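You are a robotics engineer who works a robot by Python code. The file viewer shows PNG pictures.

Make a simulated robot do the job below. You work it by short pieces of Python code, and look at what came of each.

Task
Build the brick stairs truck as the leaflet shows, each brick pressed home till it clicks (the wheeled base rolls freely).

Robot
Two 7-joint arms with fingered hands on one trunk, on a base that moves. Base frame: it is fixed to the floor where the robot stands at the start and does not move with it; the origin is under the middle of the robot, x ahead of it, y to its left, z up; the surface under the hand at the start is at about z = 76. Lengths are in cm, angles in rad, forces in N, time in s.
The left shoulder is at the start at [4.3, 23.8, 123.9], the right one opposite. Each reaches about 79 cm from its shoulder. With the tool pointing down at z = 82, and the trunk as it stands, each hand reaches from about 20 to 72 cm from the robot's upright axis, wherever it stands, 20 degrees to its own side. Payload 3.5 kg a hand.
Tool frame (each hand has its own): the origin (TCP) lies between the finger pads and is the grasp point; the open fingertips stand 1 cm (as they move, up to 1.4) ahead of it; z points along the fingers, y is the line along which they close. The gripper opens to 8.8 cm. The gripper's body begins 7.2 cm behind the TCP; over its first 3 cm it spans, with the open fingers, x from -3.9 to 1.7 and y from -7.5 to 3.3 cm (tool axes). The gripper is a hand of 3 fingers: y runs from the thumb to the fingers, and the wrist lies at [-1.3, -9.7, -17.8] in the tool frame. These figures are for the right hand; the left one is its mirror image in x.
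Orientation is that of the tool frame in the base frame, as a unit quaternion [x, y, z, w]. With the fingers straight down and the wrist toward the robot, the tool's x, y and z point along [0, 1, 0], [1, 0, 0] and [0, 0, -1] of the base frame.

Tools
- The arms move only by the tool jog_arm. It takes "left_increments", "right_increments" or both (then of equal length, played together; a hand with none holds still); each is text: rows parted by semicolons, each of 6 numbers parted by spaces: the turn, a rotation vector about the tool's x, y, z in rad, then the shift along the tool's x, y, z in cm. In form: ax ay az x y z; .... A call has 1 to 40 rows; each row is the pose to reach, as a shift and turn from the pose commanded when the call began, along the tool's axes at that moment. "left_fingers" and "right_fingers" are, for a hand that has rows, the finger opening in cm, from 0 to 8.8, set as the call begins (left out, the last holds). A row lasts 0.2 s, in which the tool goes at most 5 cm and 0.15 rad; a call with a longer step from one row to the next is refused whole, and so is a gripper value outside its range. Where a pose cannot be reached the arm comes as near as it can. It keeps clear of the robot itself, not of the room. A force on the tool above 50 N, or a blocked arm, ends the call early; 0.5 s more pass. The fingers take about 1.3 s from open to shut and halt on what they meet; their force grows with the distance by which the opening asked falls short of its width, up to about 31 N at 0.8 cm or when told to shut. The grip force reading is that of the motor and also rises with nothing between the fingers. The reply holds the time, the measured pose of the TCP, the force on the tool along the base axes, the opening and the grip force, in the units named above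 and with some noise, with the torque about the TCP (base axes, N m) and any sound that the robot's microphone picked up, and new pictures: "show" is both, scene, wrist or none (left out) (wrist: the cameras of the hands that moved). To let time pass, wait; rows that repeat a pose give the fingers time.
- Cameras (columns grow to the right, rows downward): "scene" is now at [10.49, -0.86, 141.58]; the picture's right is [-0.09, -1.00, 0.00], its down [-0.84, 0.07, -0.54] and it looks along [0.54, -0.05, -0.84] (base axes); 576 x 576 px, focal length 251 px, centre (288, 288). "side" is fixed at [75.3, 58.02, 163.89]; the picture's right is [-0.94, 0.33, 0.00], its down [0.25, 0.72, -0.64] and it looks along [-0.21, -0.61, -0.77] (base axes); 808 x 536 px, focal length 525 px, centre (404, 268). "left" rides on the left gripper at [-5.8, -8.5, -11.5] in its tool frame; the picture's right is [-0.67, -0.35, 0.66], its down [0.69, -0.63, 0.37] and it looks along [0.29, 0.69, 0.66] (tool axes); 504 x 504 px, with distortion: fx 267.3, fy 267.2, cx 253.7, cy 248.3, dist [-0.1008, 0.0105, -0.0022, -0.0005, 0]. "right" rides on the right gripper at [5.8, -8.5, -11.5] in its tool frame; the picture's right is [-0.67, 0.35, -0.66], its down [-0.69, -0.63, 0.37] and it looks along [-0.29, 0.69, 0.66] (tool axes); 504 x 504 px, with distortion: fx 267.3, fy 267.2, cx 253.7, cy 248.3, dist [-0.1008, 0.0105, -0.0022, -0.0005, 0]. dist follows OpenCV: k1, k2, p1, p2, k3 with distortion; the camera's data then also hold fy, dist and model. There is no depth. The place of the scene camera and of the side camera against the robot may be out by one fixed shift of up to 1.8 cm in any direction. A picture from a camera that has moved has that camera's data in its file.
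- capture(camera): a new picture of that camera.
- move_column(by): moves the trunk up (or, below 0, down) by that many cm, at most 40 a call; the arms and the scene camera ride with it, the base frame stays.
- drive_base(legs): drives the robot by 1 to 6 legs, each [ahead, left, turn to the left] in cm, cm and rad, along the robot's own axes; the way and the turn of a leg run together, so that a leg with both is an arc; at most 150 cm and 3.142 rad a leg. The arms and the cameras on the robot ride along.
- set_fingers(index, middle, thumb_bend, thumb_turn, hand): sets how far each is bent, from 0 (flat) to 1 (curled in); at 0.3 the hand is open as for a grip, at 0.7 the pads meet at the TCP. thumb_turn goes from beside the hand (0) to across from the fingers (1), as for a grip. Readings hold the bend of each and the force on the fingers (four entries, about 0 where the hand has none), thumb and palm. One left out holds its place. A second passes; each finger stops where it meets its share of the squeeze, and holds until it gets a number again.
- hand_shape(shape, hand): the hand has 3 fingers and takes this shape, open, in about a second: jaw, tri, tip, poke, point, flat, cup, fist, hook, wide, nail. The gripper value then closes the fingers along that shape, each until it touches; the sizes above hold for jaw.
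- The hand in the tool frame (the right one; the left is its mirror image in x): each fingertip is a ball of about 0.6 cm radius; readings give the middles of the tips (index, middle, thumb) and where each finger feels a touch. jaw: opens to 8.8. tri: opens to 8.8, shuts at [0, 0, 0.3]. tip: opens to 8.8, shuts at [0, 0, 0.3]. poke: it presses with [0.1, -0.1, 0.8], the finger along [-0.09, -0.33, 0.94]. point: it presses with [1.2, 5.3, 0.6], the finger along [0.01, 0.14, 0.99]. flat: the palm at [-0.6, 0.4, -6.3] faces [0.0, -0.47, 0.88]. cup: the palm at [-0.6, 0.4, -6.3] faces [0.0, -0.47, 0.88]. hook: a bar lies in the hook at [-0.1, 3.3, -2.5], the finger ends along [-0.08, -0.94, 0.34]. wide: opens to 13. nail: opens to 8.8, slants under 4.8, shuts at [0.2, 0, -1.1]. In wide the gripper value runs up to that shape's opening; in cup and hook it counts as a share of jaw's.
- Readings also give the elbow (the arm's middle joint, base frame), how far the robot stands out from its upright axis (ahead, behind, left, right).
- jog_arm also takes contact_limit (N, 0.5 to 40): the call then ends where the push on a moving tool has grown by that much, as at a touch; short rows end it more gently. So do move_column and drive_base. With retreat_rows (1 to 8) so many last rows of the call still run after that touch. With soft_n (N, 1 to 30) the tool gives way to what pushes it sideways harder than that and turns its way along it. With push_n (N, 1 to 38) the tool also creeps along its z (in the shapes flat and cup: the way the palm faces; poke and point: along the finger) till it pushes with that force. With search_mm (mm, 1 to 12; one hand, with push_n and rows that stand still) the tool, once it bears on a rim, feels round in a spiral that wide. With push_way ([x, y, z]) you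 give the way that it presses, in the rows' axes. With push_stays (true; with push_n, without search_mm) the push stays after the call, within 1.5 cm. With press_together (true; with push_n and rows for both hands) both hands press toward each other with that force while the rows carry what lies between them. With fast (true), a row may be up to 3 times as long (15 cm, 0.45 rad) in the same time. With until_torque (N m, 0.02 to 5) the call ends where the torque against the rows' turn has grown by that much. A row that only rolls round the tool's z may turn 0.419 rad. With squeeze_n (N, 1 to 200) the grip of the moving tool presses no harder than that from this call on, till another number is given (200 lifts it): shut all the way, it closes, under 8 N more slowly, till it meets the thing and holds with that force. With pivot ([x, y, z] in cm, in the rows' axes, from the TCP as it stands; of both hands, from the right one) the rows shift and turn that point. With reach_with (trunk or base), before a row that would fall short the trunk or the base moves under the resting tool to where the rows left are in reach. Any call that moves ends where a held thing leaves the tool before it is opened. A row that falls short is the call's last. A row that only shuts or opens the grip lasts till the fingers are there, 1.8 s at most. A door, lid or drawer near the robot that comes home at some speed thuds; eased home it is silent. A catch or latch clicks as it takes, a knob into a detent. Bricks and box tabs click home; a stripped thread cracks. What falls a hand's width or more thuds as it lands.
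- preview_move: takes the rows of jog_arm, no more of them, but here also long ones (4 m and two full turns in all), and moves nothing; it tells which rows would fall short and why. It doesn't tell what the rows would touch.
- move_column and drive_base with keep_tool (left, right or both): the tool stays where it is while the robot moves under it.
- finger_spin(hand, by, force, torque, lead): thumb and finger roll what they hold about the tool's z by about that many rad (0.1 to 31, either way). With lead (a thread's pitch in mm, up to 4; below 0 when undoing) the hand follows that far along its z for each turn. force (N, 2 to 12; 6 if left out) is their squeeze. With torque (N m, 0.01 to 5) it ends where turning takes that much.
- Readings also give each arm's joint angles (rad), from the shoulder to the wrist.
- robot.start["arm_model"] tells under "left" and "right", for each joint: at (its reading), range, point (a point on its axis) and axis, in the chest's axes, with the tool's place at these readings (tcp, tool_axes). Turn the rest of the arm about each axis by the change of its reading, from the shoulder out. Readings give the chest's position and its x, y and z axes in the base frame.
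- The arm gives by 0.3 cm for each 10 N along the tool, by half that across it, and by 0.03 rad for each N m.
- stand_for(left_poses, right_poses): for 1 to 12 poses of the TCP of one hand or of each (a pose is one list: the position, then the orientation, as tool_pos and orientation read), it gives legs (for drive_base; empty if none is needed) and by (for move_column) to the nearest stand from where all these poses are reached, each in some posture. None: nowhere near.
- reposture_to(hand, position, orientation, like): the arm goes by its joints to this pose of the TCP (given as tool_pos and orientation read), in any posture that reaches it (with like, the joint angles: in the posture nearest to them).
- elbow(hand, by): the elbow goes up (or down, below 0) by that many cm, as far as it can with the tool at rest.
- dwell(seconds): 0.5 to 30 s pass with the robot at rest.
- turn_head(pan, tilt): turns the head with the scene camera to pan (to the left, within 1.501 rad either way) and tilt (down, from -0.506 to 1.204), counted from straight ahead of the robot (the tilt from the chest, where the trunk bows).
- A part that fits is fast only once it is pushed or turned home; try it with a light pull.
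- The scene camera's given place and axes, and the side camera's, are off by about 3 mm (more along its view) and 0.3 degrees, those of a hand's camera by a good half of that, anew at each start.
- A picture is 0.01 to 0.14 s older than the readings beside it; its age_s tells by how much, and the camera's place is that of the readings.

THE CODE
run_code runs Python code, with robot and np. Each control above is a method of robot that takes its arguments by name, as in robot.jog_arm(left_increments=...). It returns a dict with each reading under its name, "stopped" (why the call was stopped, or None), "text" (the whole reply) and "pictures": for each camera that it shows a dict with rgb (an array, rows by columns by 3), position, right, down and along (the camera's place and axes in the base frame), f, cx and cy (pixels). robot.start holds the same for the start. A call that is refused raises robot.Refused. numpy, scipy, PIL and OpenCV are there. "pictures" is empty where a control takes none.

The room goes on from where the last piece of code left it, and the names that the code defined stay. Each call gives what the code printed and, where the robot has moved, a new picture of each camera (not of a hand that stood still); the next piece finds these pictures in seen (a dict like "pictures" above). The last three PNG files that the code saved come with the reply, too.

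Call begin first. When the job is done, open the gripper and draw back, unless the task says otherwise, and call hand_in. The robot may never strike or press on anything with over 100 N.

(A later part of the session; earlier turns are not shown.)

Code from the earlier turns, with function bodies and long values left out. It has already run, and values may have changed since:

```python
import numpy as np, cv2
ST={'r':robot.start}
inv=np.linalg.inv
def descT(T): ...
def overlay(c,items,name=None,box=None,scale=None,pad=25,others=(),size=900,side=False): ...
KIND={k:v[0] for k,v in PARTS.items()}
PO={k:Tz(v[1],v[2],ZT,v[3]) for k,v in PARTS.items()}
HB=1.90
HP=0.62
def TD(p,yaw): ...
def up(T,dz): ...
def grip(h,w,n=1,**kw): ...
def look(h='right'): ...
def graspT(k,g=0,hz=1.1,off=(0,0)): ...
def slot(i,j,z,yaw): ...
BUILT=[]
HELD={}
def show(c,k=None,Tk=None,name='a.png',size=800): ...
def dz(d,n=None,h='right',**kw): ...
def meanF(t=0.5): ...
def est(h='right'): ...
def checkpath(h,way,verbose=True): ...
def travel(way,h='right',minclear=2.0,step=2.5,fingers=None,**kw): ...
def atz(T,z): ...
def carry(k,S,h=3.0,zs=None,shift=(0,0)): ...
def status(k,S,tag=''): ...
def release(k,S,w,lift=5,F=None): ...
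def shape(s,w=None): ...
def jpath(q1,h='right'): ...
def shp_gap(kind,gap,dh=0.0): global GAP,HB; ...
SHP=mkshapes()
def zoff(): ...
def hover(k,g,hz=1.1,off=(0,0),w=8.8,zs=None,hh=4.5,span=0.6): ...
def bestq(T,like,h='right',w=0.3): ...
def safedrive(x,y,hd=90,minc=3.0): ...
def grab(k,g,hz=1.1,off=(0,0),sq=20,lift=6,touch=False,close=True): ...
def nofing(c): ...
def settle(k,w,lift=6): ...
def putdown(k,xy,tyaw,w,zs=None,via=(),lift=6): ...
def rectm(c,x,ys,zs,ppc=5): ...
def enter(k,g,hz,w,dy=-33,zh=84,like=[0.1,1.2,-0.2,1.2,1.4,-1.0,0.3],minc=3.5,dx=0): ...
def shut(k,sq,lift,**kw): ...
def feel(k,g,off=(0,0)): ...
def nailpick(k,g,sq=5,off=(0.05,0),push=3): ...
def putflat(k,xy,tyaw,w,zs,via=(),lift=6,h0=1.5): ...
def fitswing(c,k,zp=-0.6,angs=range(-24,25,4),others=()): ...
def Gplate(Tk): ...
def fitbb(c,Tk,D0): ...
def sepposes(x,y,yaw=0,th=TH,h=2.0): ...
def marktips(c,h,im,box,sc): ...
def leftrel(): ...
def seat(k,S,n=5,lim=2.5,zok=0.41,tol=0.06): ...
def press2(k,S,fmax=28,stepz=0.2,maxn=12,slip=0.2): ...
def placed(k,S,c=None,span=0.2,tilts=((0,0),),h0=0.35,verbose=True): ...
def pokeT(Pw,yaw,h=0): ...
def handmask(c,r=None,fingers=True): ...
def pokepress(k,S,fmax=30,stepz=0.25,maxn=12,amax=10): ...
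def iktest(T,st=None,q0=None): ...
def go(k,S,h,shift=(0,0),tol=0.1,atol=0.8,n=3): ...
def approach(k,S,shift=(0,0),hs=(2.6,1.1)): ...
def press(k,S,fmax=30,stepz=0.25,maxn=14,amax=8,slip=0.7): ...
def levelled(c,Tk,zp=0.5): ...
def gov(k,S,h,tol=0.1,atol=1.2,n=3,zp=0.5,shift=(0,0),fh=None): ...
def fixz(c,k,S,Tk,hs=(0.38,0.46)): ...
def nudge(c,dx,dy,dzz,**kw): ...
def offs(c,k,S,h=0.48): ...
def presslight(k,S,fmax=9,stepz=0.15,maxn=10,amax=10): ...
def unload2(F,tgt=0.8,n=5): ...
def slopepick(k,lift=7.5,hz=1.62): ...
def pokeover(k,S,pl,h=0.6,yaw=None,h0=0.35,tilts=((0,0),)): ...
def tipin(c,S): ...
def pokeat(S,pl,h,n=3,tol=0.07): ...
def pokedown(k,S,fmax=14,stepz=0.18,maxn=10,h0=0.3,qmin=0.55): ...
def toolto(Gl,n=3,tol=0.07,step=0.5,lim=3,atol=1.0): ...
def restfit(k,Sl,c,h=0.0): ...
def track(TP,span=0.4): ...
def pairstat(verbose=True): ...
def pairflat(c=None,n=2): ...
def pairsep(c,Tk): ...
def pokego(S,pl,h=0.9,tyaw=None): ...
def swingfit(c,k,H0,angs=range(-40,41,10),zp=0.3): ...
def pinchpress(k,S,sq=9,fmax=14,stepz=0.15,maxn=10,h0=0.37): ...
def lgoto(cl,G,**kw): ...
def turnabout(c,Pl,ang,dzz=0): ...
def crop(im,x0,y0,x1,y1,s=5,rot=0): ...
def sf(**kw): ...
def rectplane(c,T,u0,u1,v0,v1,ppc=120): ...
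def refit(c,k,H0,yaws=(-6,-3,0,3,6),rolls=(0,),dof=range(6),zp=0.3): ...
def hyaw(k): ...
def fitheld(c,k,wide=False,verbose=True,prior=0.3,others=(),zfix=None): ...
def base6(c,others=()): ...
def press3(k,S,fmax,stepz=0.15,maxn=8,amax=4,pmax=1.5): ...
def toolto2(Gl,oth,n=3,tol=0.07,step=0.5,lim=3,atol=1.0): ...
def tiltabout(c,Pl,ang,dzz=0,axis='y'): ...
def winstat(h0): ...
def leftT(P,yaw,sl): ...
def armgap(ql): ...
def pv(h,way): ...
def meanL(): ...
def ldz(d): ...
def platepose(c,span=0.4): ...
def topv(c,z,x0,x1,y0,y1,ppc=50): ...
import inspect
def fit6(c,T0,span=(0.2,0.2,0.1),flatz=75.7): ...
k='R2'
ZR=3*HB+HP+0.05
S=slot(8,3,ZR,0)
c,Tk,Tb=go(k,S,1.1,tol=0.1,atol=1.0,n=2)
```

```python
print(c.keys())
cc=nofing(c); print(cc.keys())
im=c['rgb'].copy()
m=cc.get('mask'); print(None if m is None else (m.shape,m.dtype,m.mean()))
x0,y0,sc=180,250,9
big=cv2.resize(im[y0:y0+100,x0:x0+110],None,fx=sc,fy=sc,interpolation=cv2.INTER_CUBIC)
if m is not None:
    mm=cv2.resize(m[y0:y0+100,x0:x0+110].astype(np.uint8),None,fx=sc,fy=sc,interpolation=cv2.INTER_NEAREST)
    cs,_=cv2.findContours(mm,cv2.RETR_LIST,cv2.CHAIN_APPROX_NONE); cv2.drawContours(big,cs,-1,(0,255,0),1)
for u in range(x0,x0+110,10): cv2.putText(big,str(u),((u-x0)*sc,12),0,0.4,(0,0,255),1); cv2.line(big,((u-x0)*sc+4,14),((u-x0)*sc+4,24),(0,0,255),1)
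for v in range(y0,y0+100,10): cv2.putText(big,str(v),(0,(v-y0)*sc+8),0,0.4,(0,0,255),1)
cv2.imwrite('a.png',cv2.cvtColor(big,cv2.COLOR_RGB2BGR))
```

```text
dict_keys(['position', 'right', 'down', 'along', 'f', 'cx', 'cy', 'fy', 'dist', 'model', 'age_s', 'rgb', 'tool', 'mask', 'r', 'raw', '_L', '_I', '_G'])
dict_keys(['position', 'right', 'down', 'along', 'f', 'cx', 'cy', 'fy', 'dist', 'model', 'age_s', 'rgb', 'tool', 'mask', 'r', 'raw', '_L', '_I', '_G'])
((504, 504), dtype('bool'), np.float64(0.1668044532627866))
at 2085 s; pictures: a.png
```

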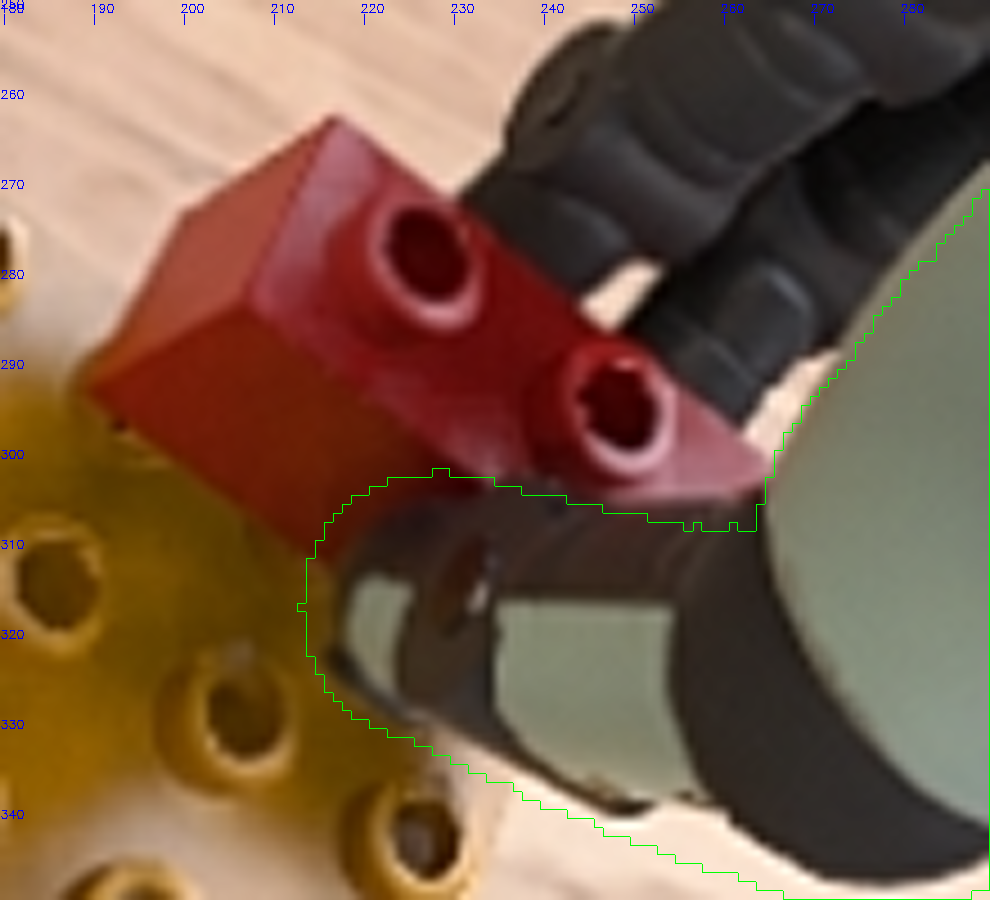

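```python
c,Tk,Tb=go(k,S,0.75,tol=0.06,atol=0.8,n=3)
r=dz(0.6,10,contact_limit=2.0); F=meanF()
c,Tk,dp,da=status(k,S,'seat'); print(HELD[k][:3,3],ST['r'].get('right_touch'))
def zoom(c,name='z.png',box=(150,230,290,370),sc=7):
    x0,y0,x1,y1=box; cv2.imwrite(name,cv2.cvtColor(cv2.resize(c['rgb'][y0:y1,x0:x1],None,fx=sc,fy=sc,interpolation=cv2.INTER_CUBIC),cv2.COLOR_RGB2BGR))
zoom(c)
```

```text
go [ 0.046 -0.032  1.185] [-0.1   0.21  0.2 ] q 0.85 0.68
  go [ 0.013 -0.026  0.852] [ 1.02 -0.34  2.52] q 0.82 0.66
  go [-0.145  0.076  0.693] [-0.01 -0.07 -0.45] q 0.90 0.68
  go [0.038 0.006 0.749] [-0.14  0.34  0.06] q 0.89 0.66
  >> ["stopped in row 9 (right hand): the force on the tool changed by as much as was asked; the commanded pose now lies on the row's line, as far along as the tool got"]
  F [0.11, -0.01, 1.46] M [0.01, -0.02, -0.04] fingers [8.7, 4.8, 0.0, 0.0, 13.4, 0.0] 
   seat misfit [0.074 0.047 0.468] [-0.02  0.43 -1.34] held [-0.122 -0.186  1.647] q 0.84 0.67
[-0.122 -0.186  1.647] [[0.67, 0.53, 0.37], [-0.84, 0.53, 0.29], [0.01, -0.98, 0.35]]
at 2090 s; pictures: scene, right, side, z.png
```

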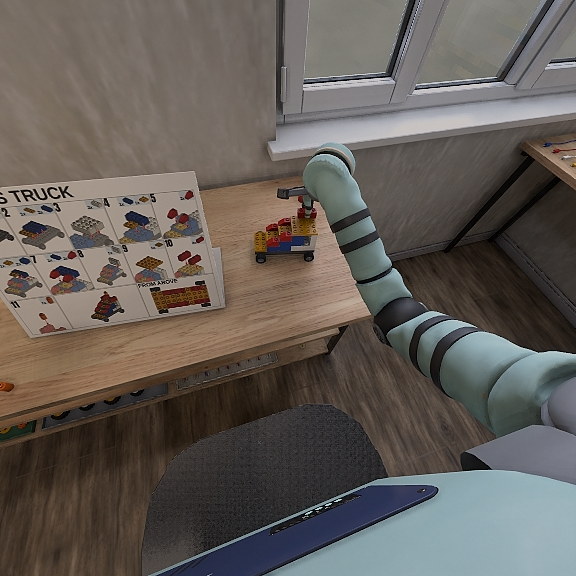

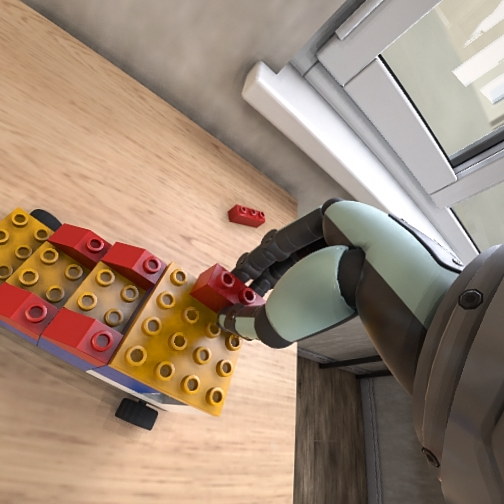

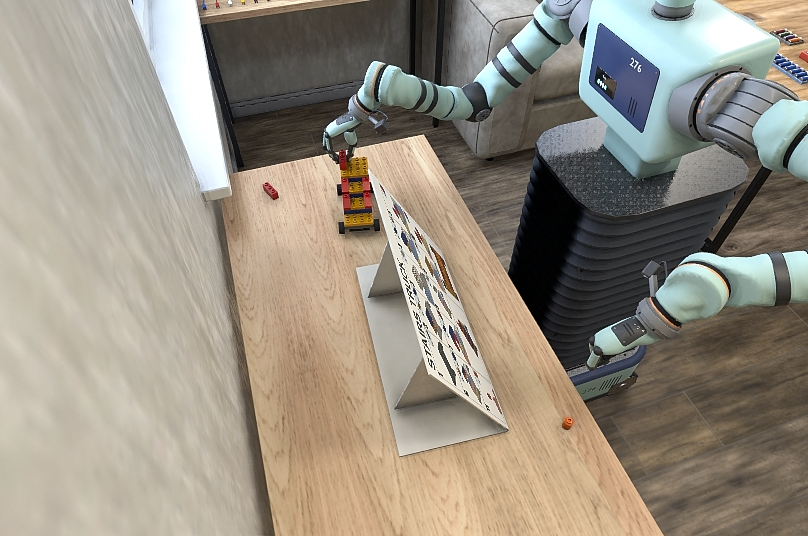

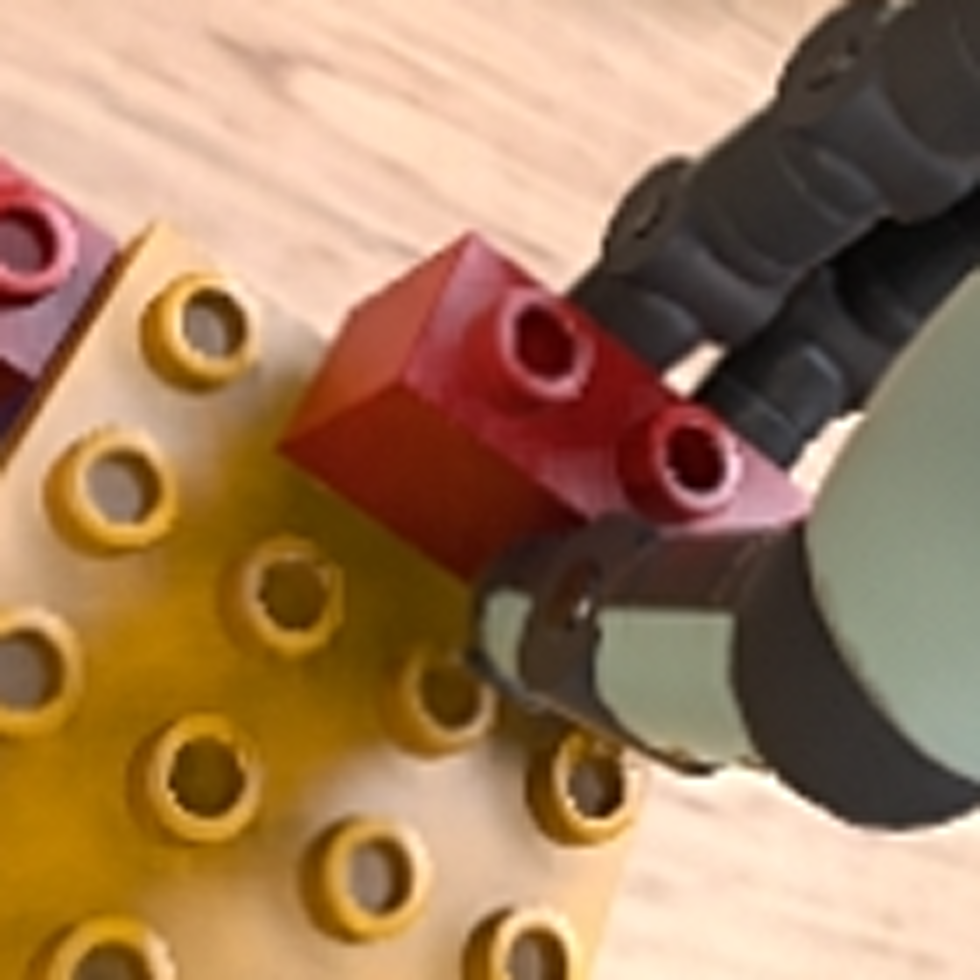

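```python
ok=seat(k,S,n=4,lim=2.5,zok=0.41,tol=0.045); print(ok); F=meanF(); c=look(); zoom(c)
```

```text
seat misfit [0.073 0.046 0.466] [-0.06  0.45 -1.34] held [-0.121 -0.186  1.648] q 0.85 0.67
  >> ["stopped in row 5 (right hand): the force on the tool changed by as much as was asked; the commanded pose now lies on the row's line, as far along as the tool got"]
  F [-0.47, 0.21, 1.36] M [-0.01, -0.03, 0.0] fingers [8.7, 4.6, 0.0, 0.0, 13.5, 0.0] 
   seat misfit [-0.025 -0.14   0.551] [ 0.03 -0.24 -0.23] held [-0.105 -0.23   1.598] q 0.88 0.67
  >> ["stopped in row 6 (right hand): the force on the tool changed by as much as was asked; the commanded pose now lies on the row's line, as far along as the tool got"]
  F [0.35, 0.03, 1.51] M [-0.02, 0.03, 0.01] fingers [8.9, 4.4, 0.0, 0.0, 12.7, 0.0] 
   seat misfit [0.074 0.055 0.503] [-0.25 -0.14  1.66] held [-0.12  -0.189  1.641] q 0.89 0.66
  >> ["stopped in row 7 (right hand): the force on the tool changed by as much as was asked; the commanded pose now lies on the row's line, as far along as the tool got"]
  F [-1.04, 0.02, 2.03] M [0.01, 0.03, 0.02] fingers [7.5, 4.6, 0.1, 0.0, 13.4, 0.1] 
   seat misfit [-0.037  0.005  0.37 ] [-0.75  0.57 -1.14] held [-0.056 -0.191  1.68 ] q 0.87 0.68
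True
  F [-1.25, -0.05, 1.27] M [0.04, 0.03, 0.03] fingers [8.8, 4.6, 0.0, 0.0, 14.3, 0.0]
at 2100 s; pictures: scene, side, z.png
```

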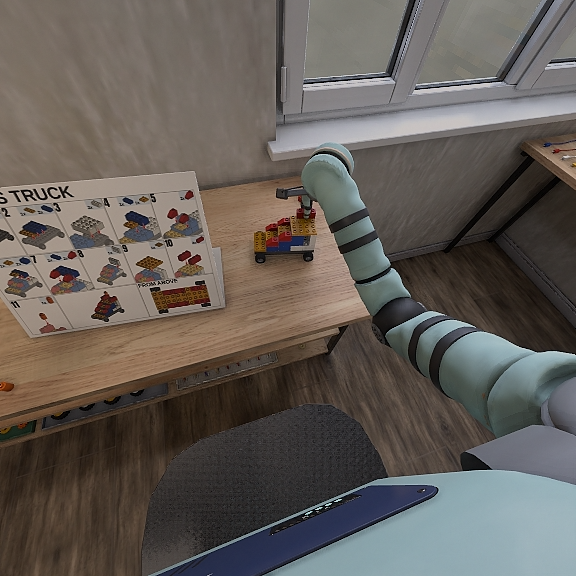

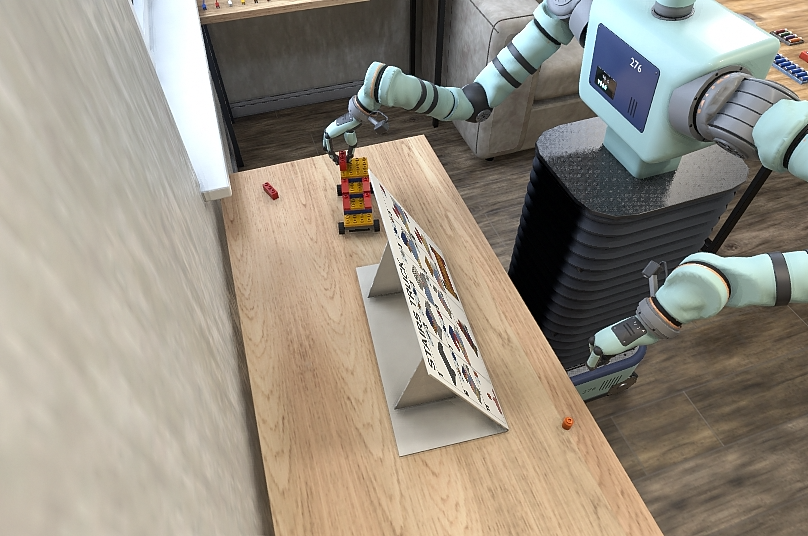

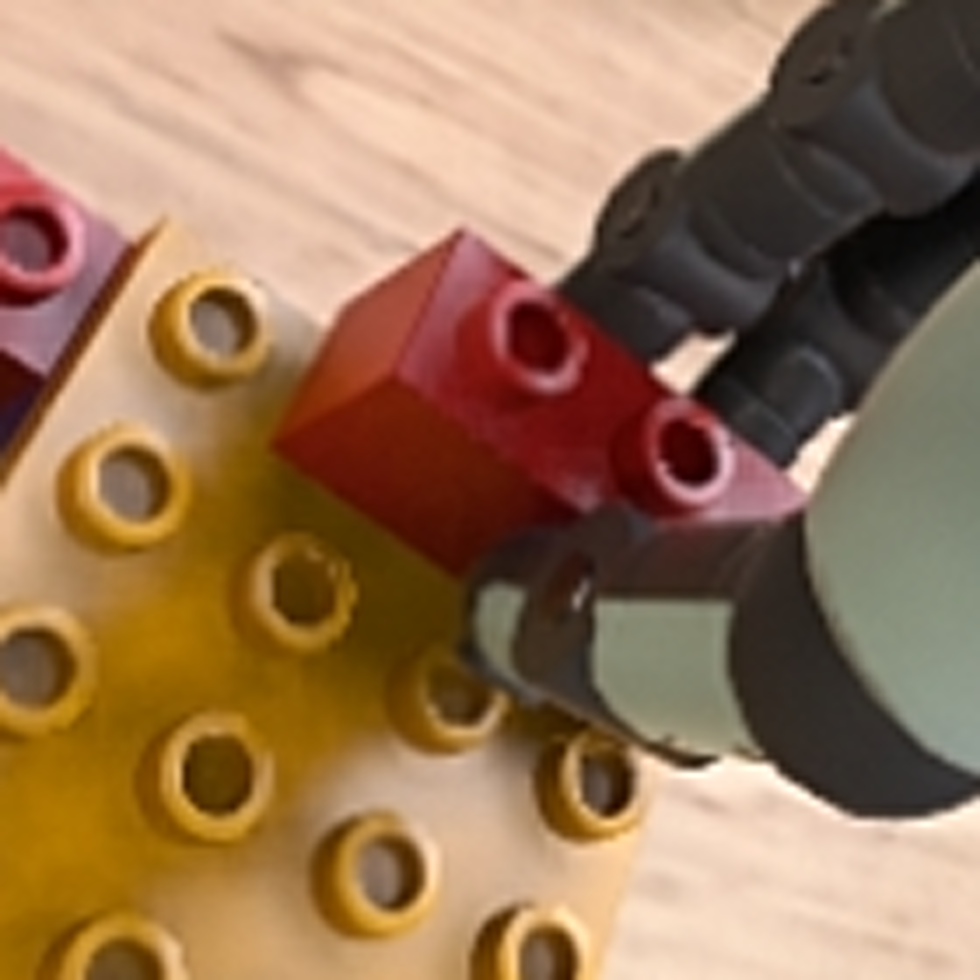

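```python
ok,F=presslight(k,S,fmax=10,stepz=0.13,maxn=9,amax=6); print(ok,F); c=look(); zoom(c)
```

```text
F [-1.4, 0.45, 2.57] M [-0.03, 0.04, 0.0] fingers [8.7, 4.6, 0.0, 0.0, 14.9, 0.0] 
    misfit [-0.037  0.005  0.382] [-0.94  0.22 -1.25] held [-0.06  -0.237  1.643] q 0.88 0.67
       0.75 [[0.93, 0.41, 0.44], [-0.78, 0.64, 0.34], [0.09, -1.01, 0.3]]
  F [-0.34, -0.15, 4.3] M [0.02, 0.08, 0.0] fingers [9.1, 5.3, 0.1, 0.0, 14.8, 0.0] 
    misfit [-0.041 -0.017  0.395] [-0.41 -0.01 -1.21] held [-0.054 -0.232  1.597] q 0.88 0.67
       0.76 [[0.92, 0.53, 0.38], [-0.8, 0.57, 0.31], [0.09, -0.99, 0.31]]
  F [-1.38, -0.14, 4.44] M [0.0, 0.02, -0.01] fingers [8.8, 4.8, 0.0, 0.0, 15.2, 0.0] 
    misfit [-0.04  -0.006  0.359] [-1.19  0.2  -1.41] held [-0.059 -0.248  1.618] q 0.88 0.67
       0.74 [[0.89, 0.39, 0.36], [-0.81, 0.6, 0.29], [0.03, -1.13, 0.34]]
  F [0.83, 0.1, 5.9] M [0.03, 0.01, 0.0] fingers [9.5, 5.5, 0.0, 0.0, 14.7, 0.1] 
    misfit [-0.051 -0.03   0.268] [-0.1   0.9  -1.12] held [-0.029 -0.243  1.546] q 0.89 0.66
       0.76 [[0.89, 0.49, 0.38], [-0.77, 0.62, 0.33], [0.05, -1.03, 0.33]]
  F [0.88, -0.42, 6.13] M [0.0, 0.05, 0.04] fingers [9.7, 5.8, 0.0, 0.1, 14.5, 0.0] 
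    misfit [-0.046 -0.03   0.171] [ 0.26  1.   -1.28] held [-0.028 -0.224  1.55 ] q 0.89 0.67
       0.76 [[0.9, 0.41, 0.4], [-0.86, 0.63, 0.3], [0.14, -1.0, 0.2]]
  F [1.1, -0.06, 9.68] M [0.08, 0.05, -0.02] fingers [9.9, 5.1, 0.0, 0.1, 18.5, 0.1] 
    misfit [-0.046 -0.026  0.143] [ 0.28  1.14 -1.21] held [-0.036 -0.193  1.566] q 0.81 0.68
       0.77 [[0.81, 0.56, 0.44], [-0.72, 0.75, 0.3], [0.08, -1.04, 0.36]]
  F [-0.99, 0.34, 13.27] M [0.09, 0.13, -0.02] fingers [9.9, 4.8, 0.0, 0.0, 23.1, 0.1] 
    misfit [-0.048 -0.018  0.133] [ 0.09  0.92 -1.2 ] held [-0.043 -0.186  1.579] q 0.87 0.67
       0.76 [[0.87, 0.45, 0.44], [-0.78, 0.71, 0.28], [0.11, -1.19, 0.54]]
False [-0.99  0.34 13.27]
at 2110 s; pictures: scene, right, side, z.png
```

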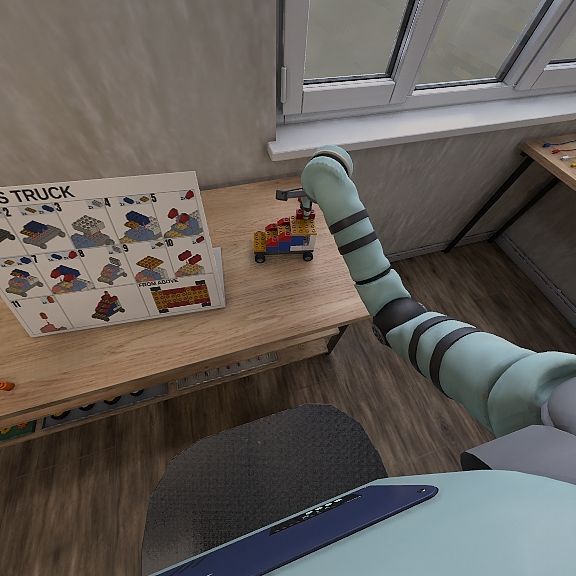

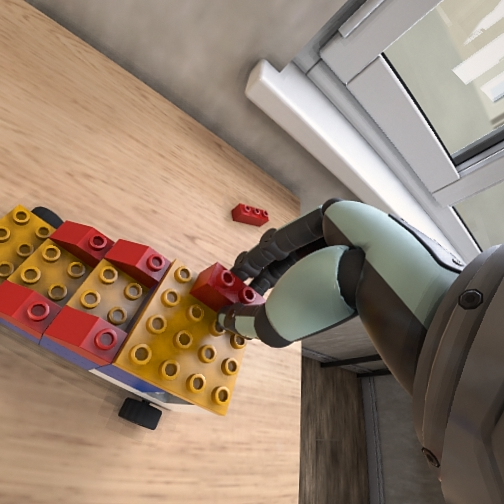

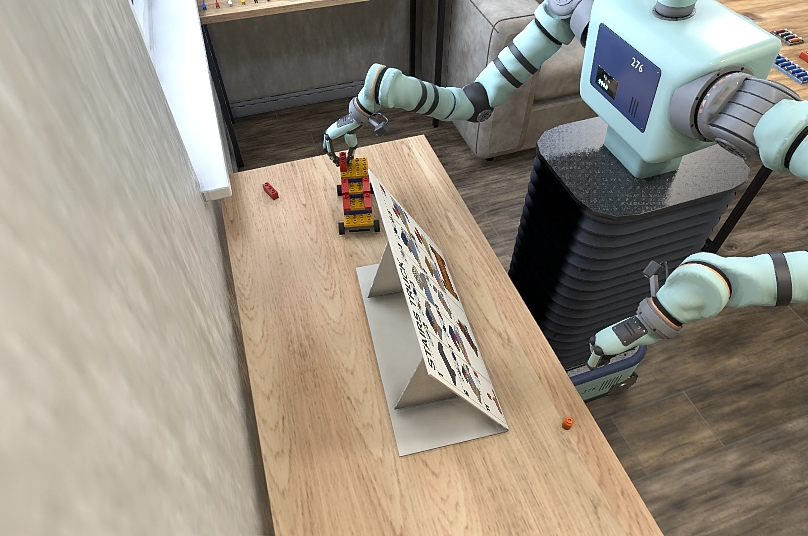

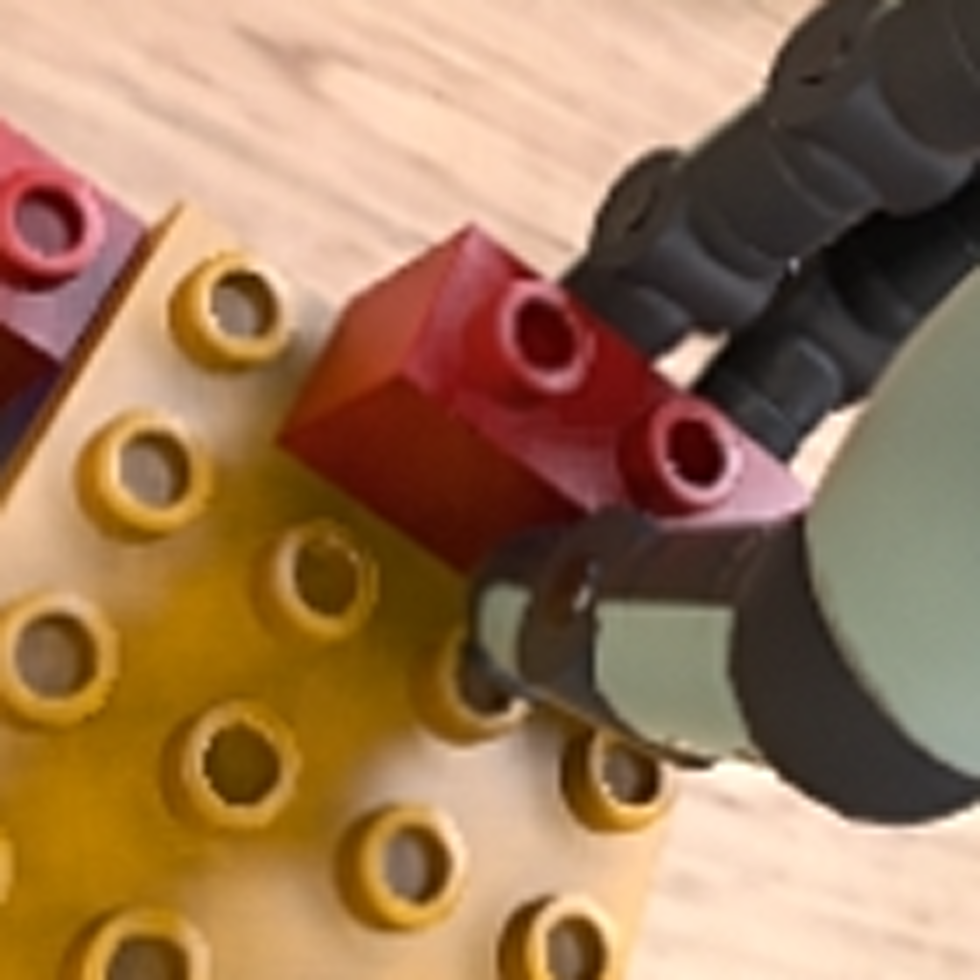

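```python
F=unload2(F,tgt=1.2,n=6)
grip('right',2.2,4); F=meanF()
c,T,dp,da=placed(k,S,h0=0.13)
dz(-0.3,2)
c,T,dp,da=placed(k,S,h0=0.13); print((inv(c['tool'])@T)[:3,3])
ok,F,c,T=pinchpress(k,S,sq=12,fmax=13,stepz=0.13,maxn=8,h0=0.13); print(ok,F); zoom(c)
```

```text
F [1.21, -0.01, 3.62] M [0.04, 0.01, -0.02] fingers [10.0, 4.8, 0.0, 0.1, 14.5, 0.0] 
  F [0.46, -0.01, 0.57] M [-0.01, -0.04, -0.02] fingers [9.5, 4.2, 0.1, 0.0, 13.4, 0.0] 
  F [-0.41, -0.05, 0.01] M [0.04, 0.0, -0.01] fingers [0.1, 0.0, 0.0, 0.0, 0.0, 0.0] 
  placed R2 [-0.045 -0.008  0.11 ] [ 0.35  0.82 -1.09] q 0.85 0.67
  placed R2 [-0.04   0.014  0.066] [ 0.3   1.29 -0.9 ] q 0.87 0.69
[-0.001 -0.189  1.942]
  F [-0.5, -0.44, -0.11] M [-0.03, -0.02, 0.01] fingers [4.6, 5.1, 0.1, 0.1, 9.6, 0.0] 
1.22 [[0.63, 0.54, 0.23], [-0.78, 0.57, 0.29], [-0.01, -1.01, 0.2]]
  placed R2 [-0.048 -0.009  0.103] [ 0.22  1.05 -1.06] q 0.84 0.67
  F [-0.12, 0.06, 2.21] M [-0.02, 0.02, 0.01] fingers [4.9, 5.4, 0.0, 0.1, 10.4, 0.0] 
  placed R2 [-0.045 -0.012  0.111] [ 0.07  0.74 -1.04] q 0.86 0.66
       1.22 [[0.71, 0.48, 0.29], [-0.87, 0.6, 0.32], [-0.02, -1.08, 0.19]]
  F [-0.53, 0.09, 2.76] M [0.0, 0.0, 0.05] fingers [4.7, 5.4, 0.0, 0.1, 11.1, 0.1] 
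  placed R2 [-0.031  0.025  0.064] [-0.17  0.86 -0.74] q 0.86 0.66
       1.31 [[0.71, 0.51, 0.29], [-0.81, 0.54, 0.19], [-0.09, -0.97, 0.21]]
  F [0.92, -0.04, 5.13] M [0.0, 0.01, 0.02] fingers [5.3, 5.7, 0.0, 0.1, 10.3, 0.0] 
  placed R2 [-0.027  0.034  0.042] [ 0.03  1.01 -0.78] q 0.86 0.67
       1.3 [[0.7, 0.5, 0.31], [-0.8, 0.64, 0.23], [0.04, -1.02, 0.17]]
  >> ['heard: click']
  F [1.38, -0.26, 6.29] M [0.02, 0.01, 0.02] fingers [5.4, 6.3, 0.0, 0.1, 10.4, 0.1] 
  placed R2 [ 0.017  0.111 -0.05 ] [ 1.21 -0.33 -0.99] q 0.81 0.67
       1.31 [[0.7, 0.57, 0.29], [-0.79, 0.6, 0.21], [-0.01, -0.99, 0.12]]
True [ 1.38 -0.26  6.29]
at 2124 s; pictures: scene, right, side, z.png
```

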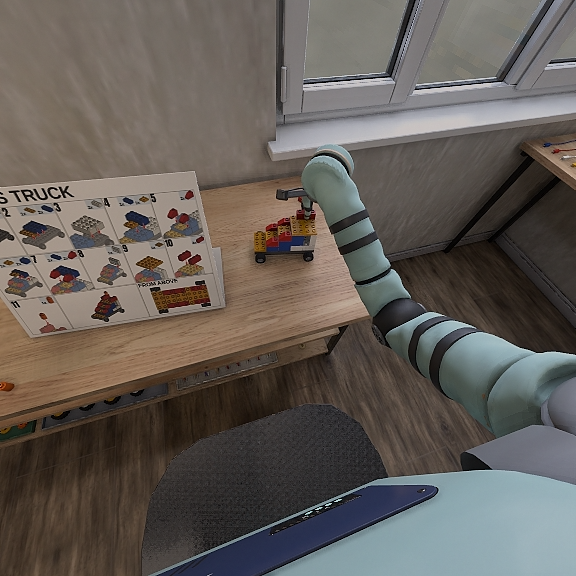

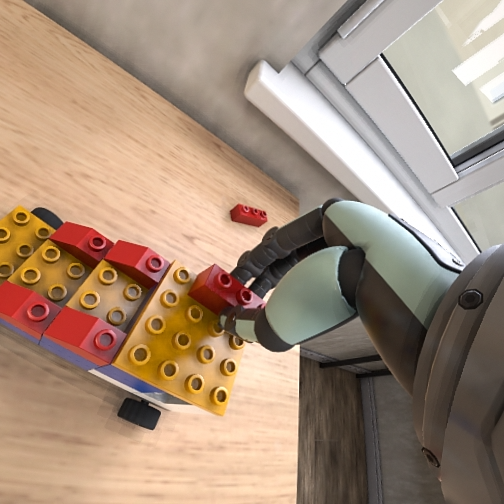

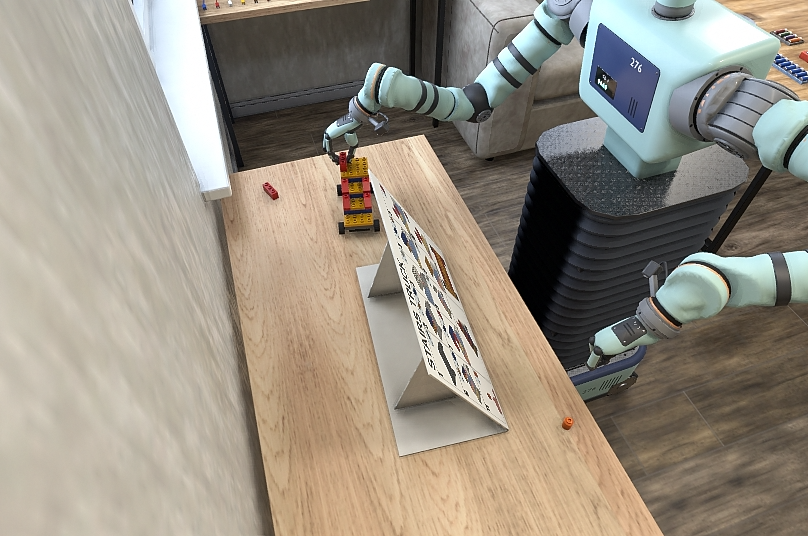

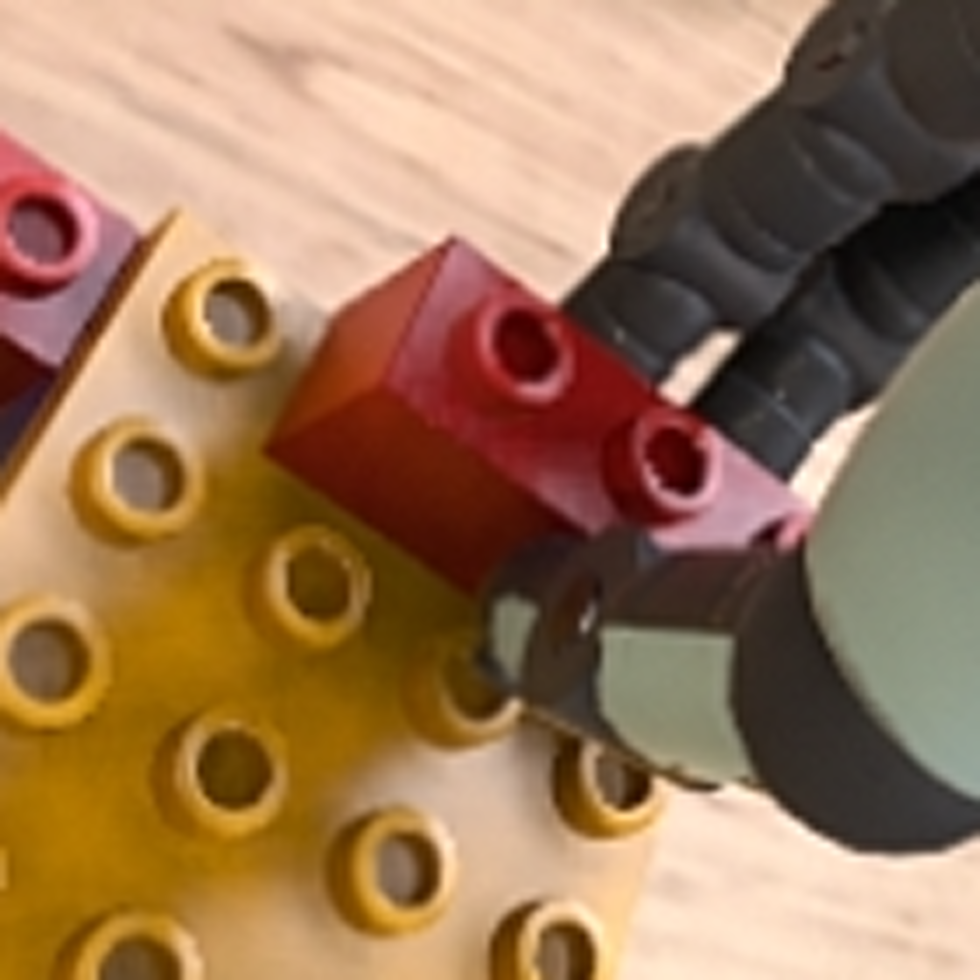

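```python
r=dz(0.12,2); F=meanF(); F=unload2(F,tgt=1.2,n=6)
release(k,S,3.5,lift=5,F=F)
BUILT.pop(); c,T,dp,da=placed(k,S,h0=0.02); BUILT.append((k,S))
print([b[0] for b in BUILT][-3:], descT(PO['R1']))
print(robot.dwell(seconds=0.5)['robot x, y, heading'])
for g in (90,-90):
    G=graspT('R1',g,1.5); print(g,G[:3,3],G[:3,1]); 
G=graspT('R1',-90,1.5); print(checkpath('right',[atz(est(),93),TD((70,-43,90),10),up(G,4.5),G]))
```

```text
F [0.97, -0.28, 9.06] M [-0.02, 0.01, 0.05] fingers [5.8, 6.6, 0.0, 0.0, 10.8, 0.1] 
  F [0.59, -0.11, 3.52] M [-0.01, 0.01, 0.01] fingers [5.2, 5.7, 0.0, 0.0, 10.1, 0.0] 
  F [1.0, -0.13, 2.18] M [-0.01, -0.02, 0.04] fingers [5.5, 4.9, 0.1, 0.1, 9.6, 0.0] 
  F [1.0, -0.42, 1.57] M [0.02, -0.02, -0.02] fingers [5.5, 4.8, 0.0, 0.1, 9.7, 0.1] 
  F [-1.04, -0.02, 1.4] M [0.01, 0.01, 0.01] fingers [4.5, 4.6, 0.0, 0.0, 10.2, 0.0] 
  F [0.03, 0.07, 0.19] M [0.0, 0.02, 0.02] fingers [5.1, 5.1, 0.0, 0.0, 10.4, 0.0] 
base p=[ 57.15  -31.239  79.032] yaw=-102.62 pitch=0.00 roll=0.00 q 0.73 moved [0.197 0.05  0.08 ]
  placed R2 [-0.048 -0.033  0.088] [-0.02  0.19 -1.22] q 0.88 0.74
['WIN', 'YP44', 'R2'] p=[ 75.257 -44.099  75.69 ] yaw=109.31 pitch=0.00 roll=0.00
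[-1.76, -14.25, -0.008]
90 [ 75.257 -44.099  77.54 ] [-0.944 -0.331  0.   ]
-90 [ 75.257 -44.099  77.54 ] [0.944 0.331 0.   ]
path: leaflet 13.7 wall 12.6 table 10.9 ikerr 5.65 q [ 1.23  0.42 -0.4   0.19  1.28 -0.67 -0.47]
[np.float64(13.709109714449419), np.float64(12.558411571967298), np.float64(10.941283466870829), np.float64(5.648744521765682)]
at 2135 s; pictures: scene, right, side, a.png
```

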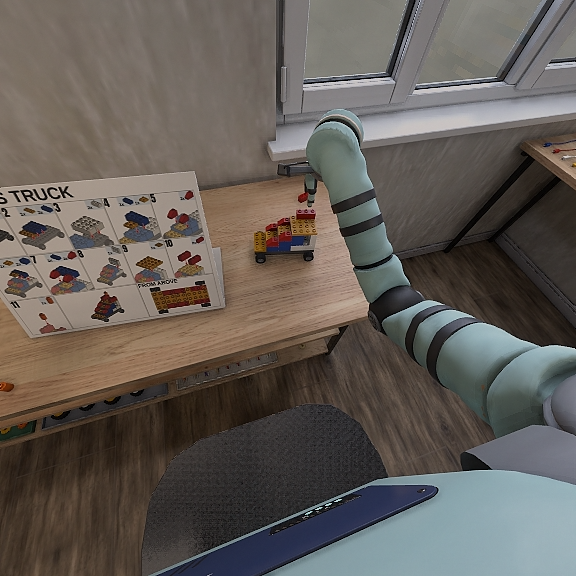

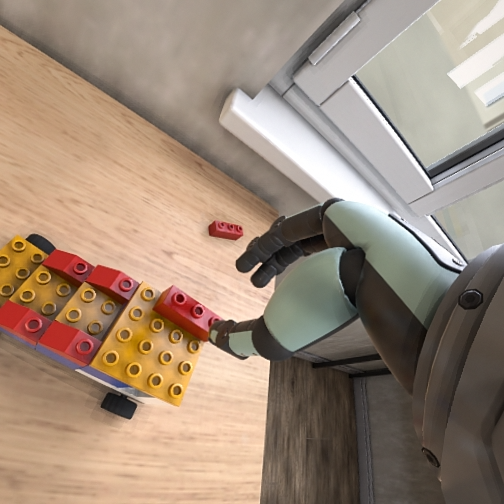

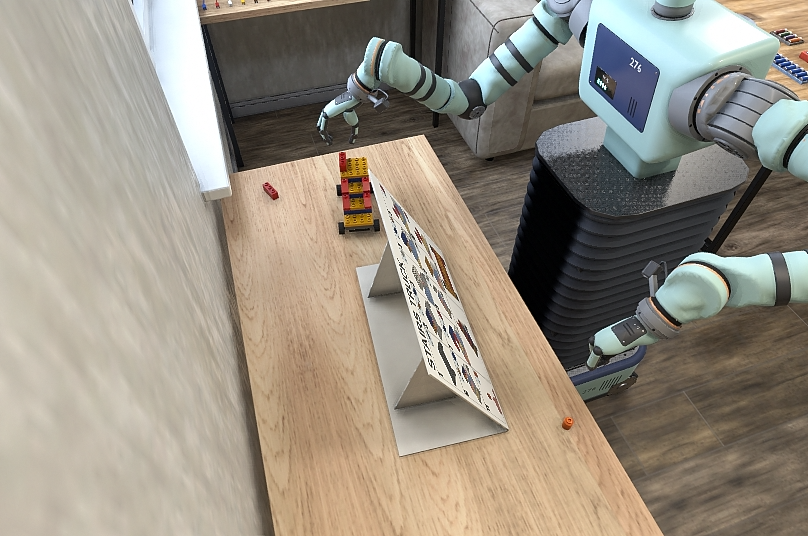

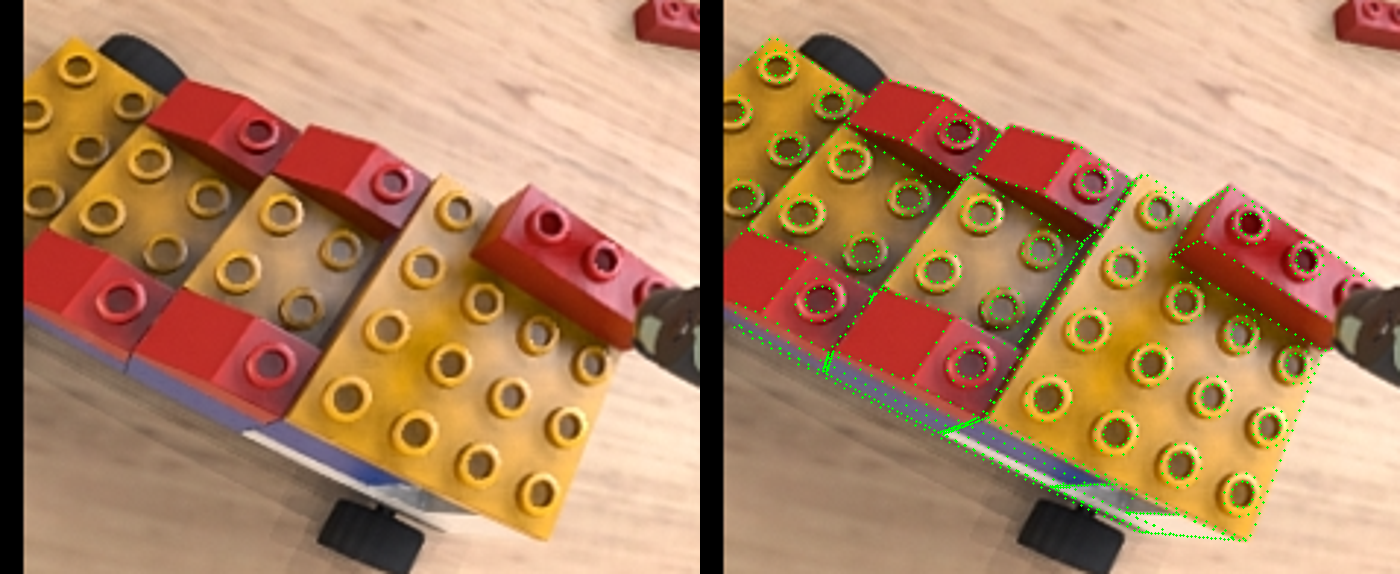

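```python
r=travel([TD((54,-42,94),5)])
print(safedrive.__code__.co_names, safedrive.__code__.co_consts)
safedrive(5,-15,0)
print(robot.dwell(seconds=0.5)['robot x, y, heading'])
k='R1'; G=graspT('R1',-90,1.5); print(checkpath('right',[atz(est(),94),TD((70,-44,92),15),up(G,4.5),G]))
```

```text
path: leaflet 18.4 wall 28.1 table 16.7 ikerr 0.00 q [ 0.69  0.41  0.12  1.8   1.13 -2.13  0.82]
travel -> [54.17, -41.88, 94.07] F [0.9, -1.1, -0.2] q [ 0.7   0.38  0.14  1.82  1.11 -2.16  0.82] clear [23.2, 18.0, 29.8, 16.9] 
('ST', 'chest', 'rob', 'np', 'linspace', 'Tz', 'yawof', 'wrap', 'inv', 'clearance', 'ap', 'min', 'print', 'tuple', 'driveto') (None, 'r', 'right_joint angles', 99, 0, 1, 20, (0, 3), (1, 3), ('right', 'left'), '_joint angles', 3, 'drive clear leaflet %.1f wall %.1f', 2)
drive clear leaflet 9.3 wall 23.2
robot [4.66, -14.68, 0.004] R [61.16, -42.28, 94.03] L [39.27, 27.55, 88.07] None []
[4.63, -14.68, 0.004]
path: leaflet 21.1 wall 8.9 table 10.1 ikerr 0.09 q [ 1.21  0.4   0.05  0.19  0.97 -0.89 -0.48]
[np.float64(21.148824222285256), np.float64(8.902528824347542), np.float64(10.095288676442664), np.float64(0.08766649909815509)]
at 2138 s; pictures: scene, right, left, side
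```

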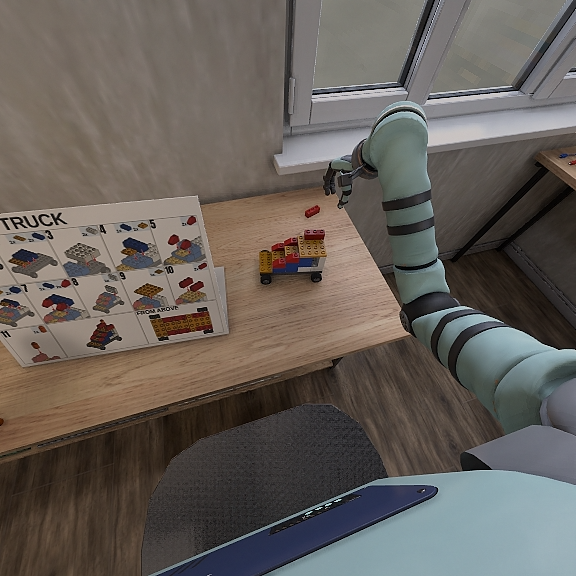

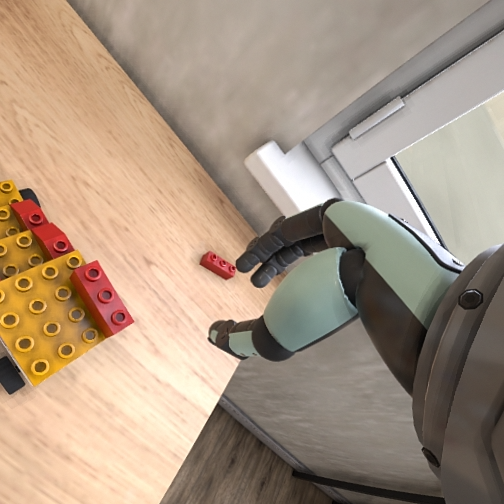

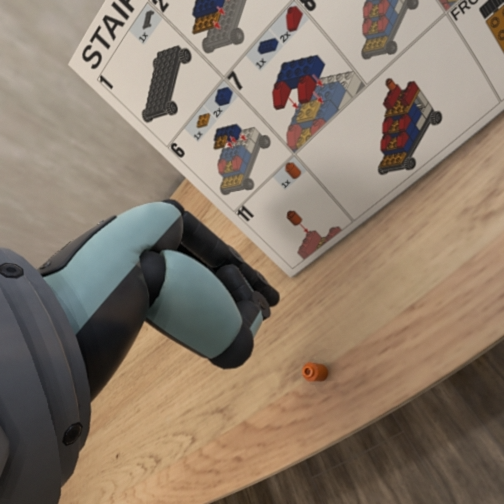

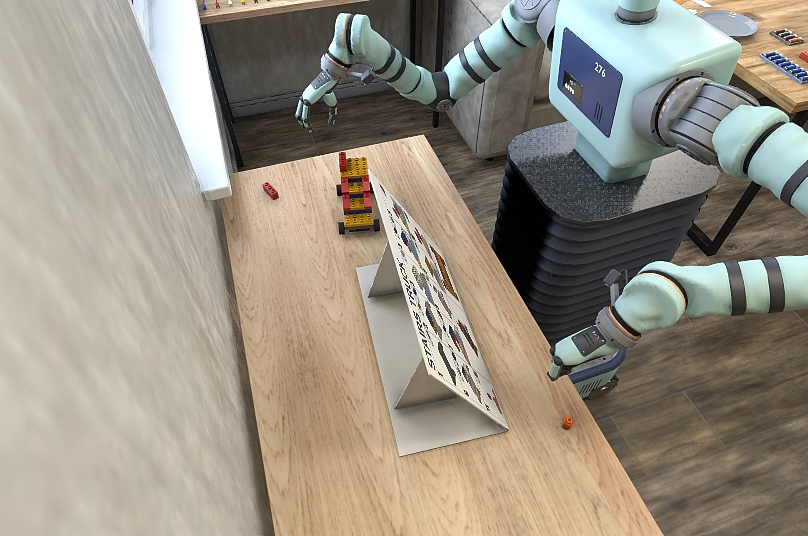

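```python
def rayd(p,u,v):
    d=np.array(p['along'])+np.array(p['right'])*(u-p['cx'])/p['f']+np.array(p['down'])*(v-p['cy'])/p['f']; return np.array(p['position'],float),d/np.linalg.norm(d)
def tri2(a,b):
    A=sum(np.eye(3)-np.outer(d,d) for o,d in (a,b)); B=sum((np.eye(3)-np.outer(d,d))@o for o,d in (a,b)); X=np.linalg.solve(A,B)
    return X,np.linalg.norm(np.cross(X-a[0],a[1]))
print(tri2(rayd(seen['scene'],276,166),rayd(seen['side'],229,190)))
print(tri2(rayd(seen['scene'],312,211),rayd(seen['side'],270,191)))
safedrive(6.8,-16,0)
print(robot.dwell(seconds=0.5)['robot x, y, heading'])
print(checkpath('right',[atz(est(),94),TD((70,-44,92),15),up(G,4.5),G]))
print(checkpath('right',[up(G,12),up(G,4.5)]))
```

```text
(array([ 82.782, -34.65 ,  88.935]), np.float64(0.2136357264334847))
(array([ 74.359, -44.082,  78.032]), np.float64(0.018032344634664507))
drive clear leaflet 7.1 wall 21.0
robot [7.19, -16.15, 0.005] R [63.38, -43.7, 93.98] L [41.67, 26.09, 88.04] None []
[7.17, -16.14, 0.005]
path: leaflet 22.2 wall 8.9 table 10.1 ikerr 0.00 q [ 0.96  0.37  0.06  0.71  0.89 -1.13 -0.18]
[np.float64(22.16598036537185), np.float64(8.902290478896902), np.float64(10.081162161226104), np.float64(0.0001792741744419105)]
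path: leaflet 22.7 wall 8.9 table 12.8 ikerr 0.00 q [ 0.95  0.4   0.04  0.87  0.94 -1.3  -0.03]
[np.float64(22.688435441464758), np.float64(8.902310887116087), np.float64(12.813877594836498), np.float64(0.00023814718062550373)]
at 2140 s; pictures: scene, right, left, side
```

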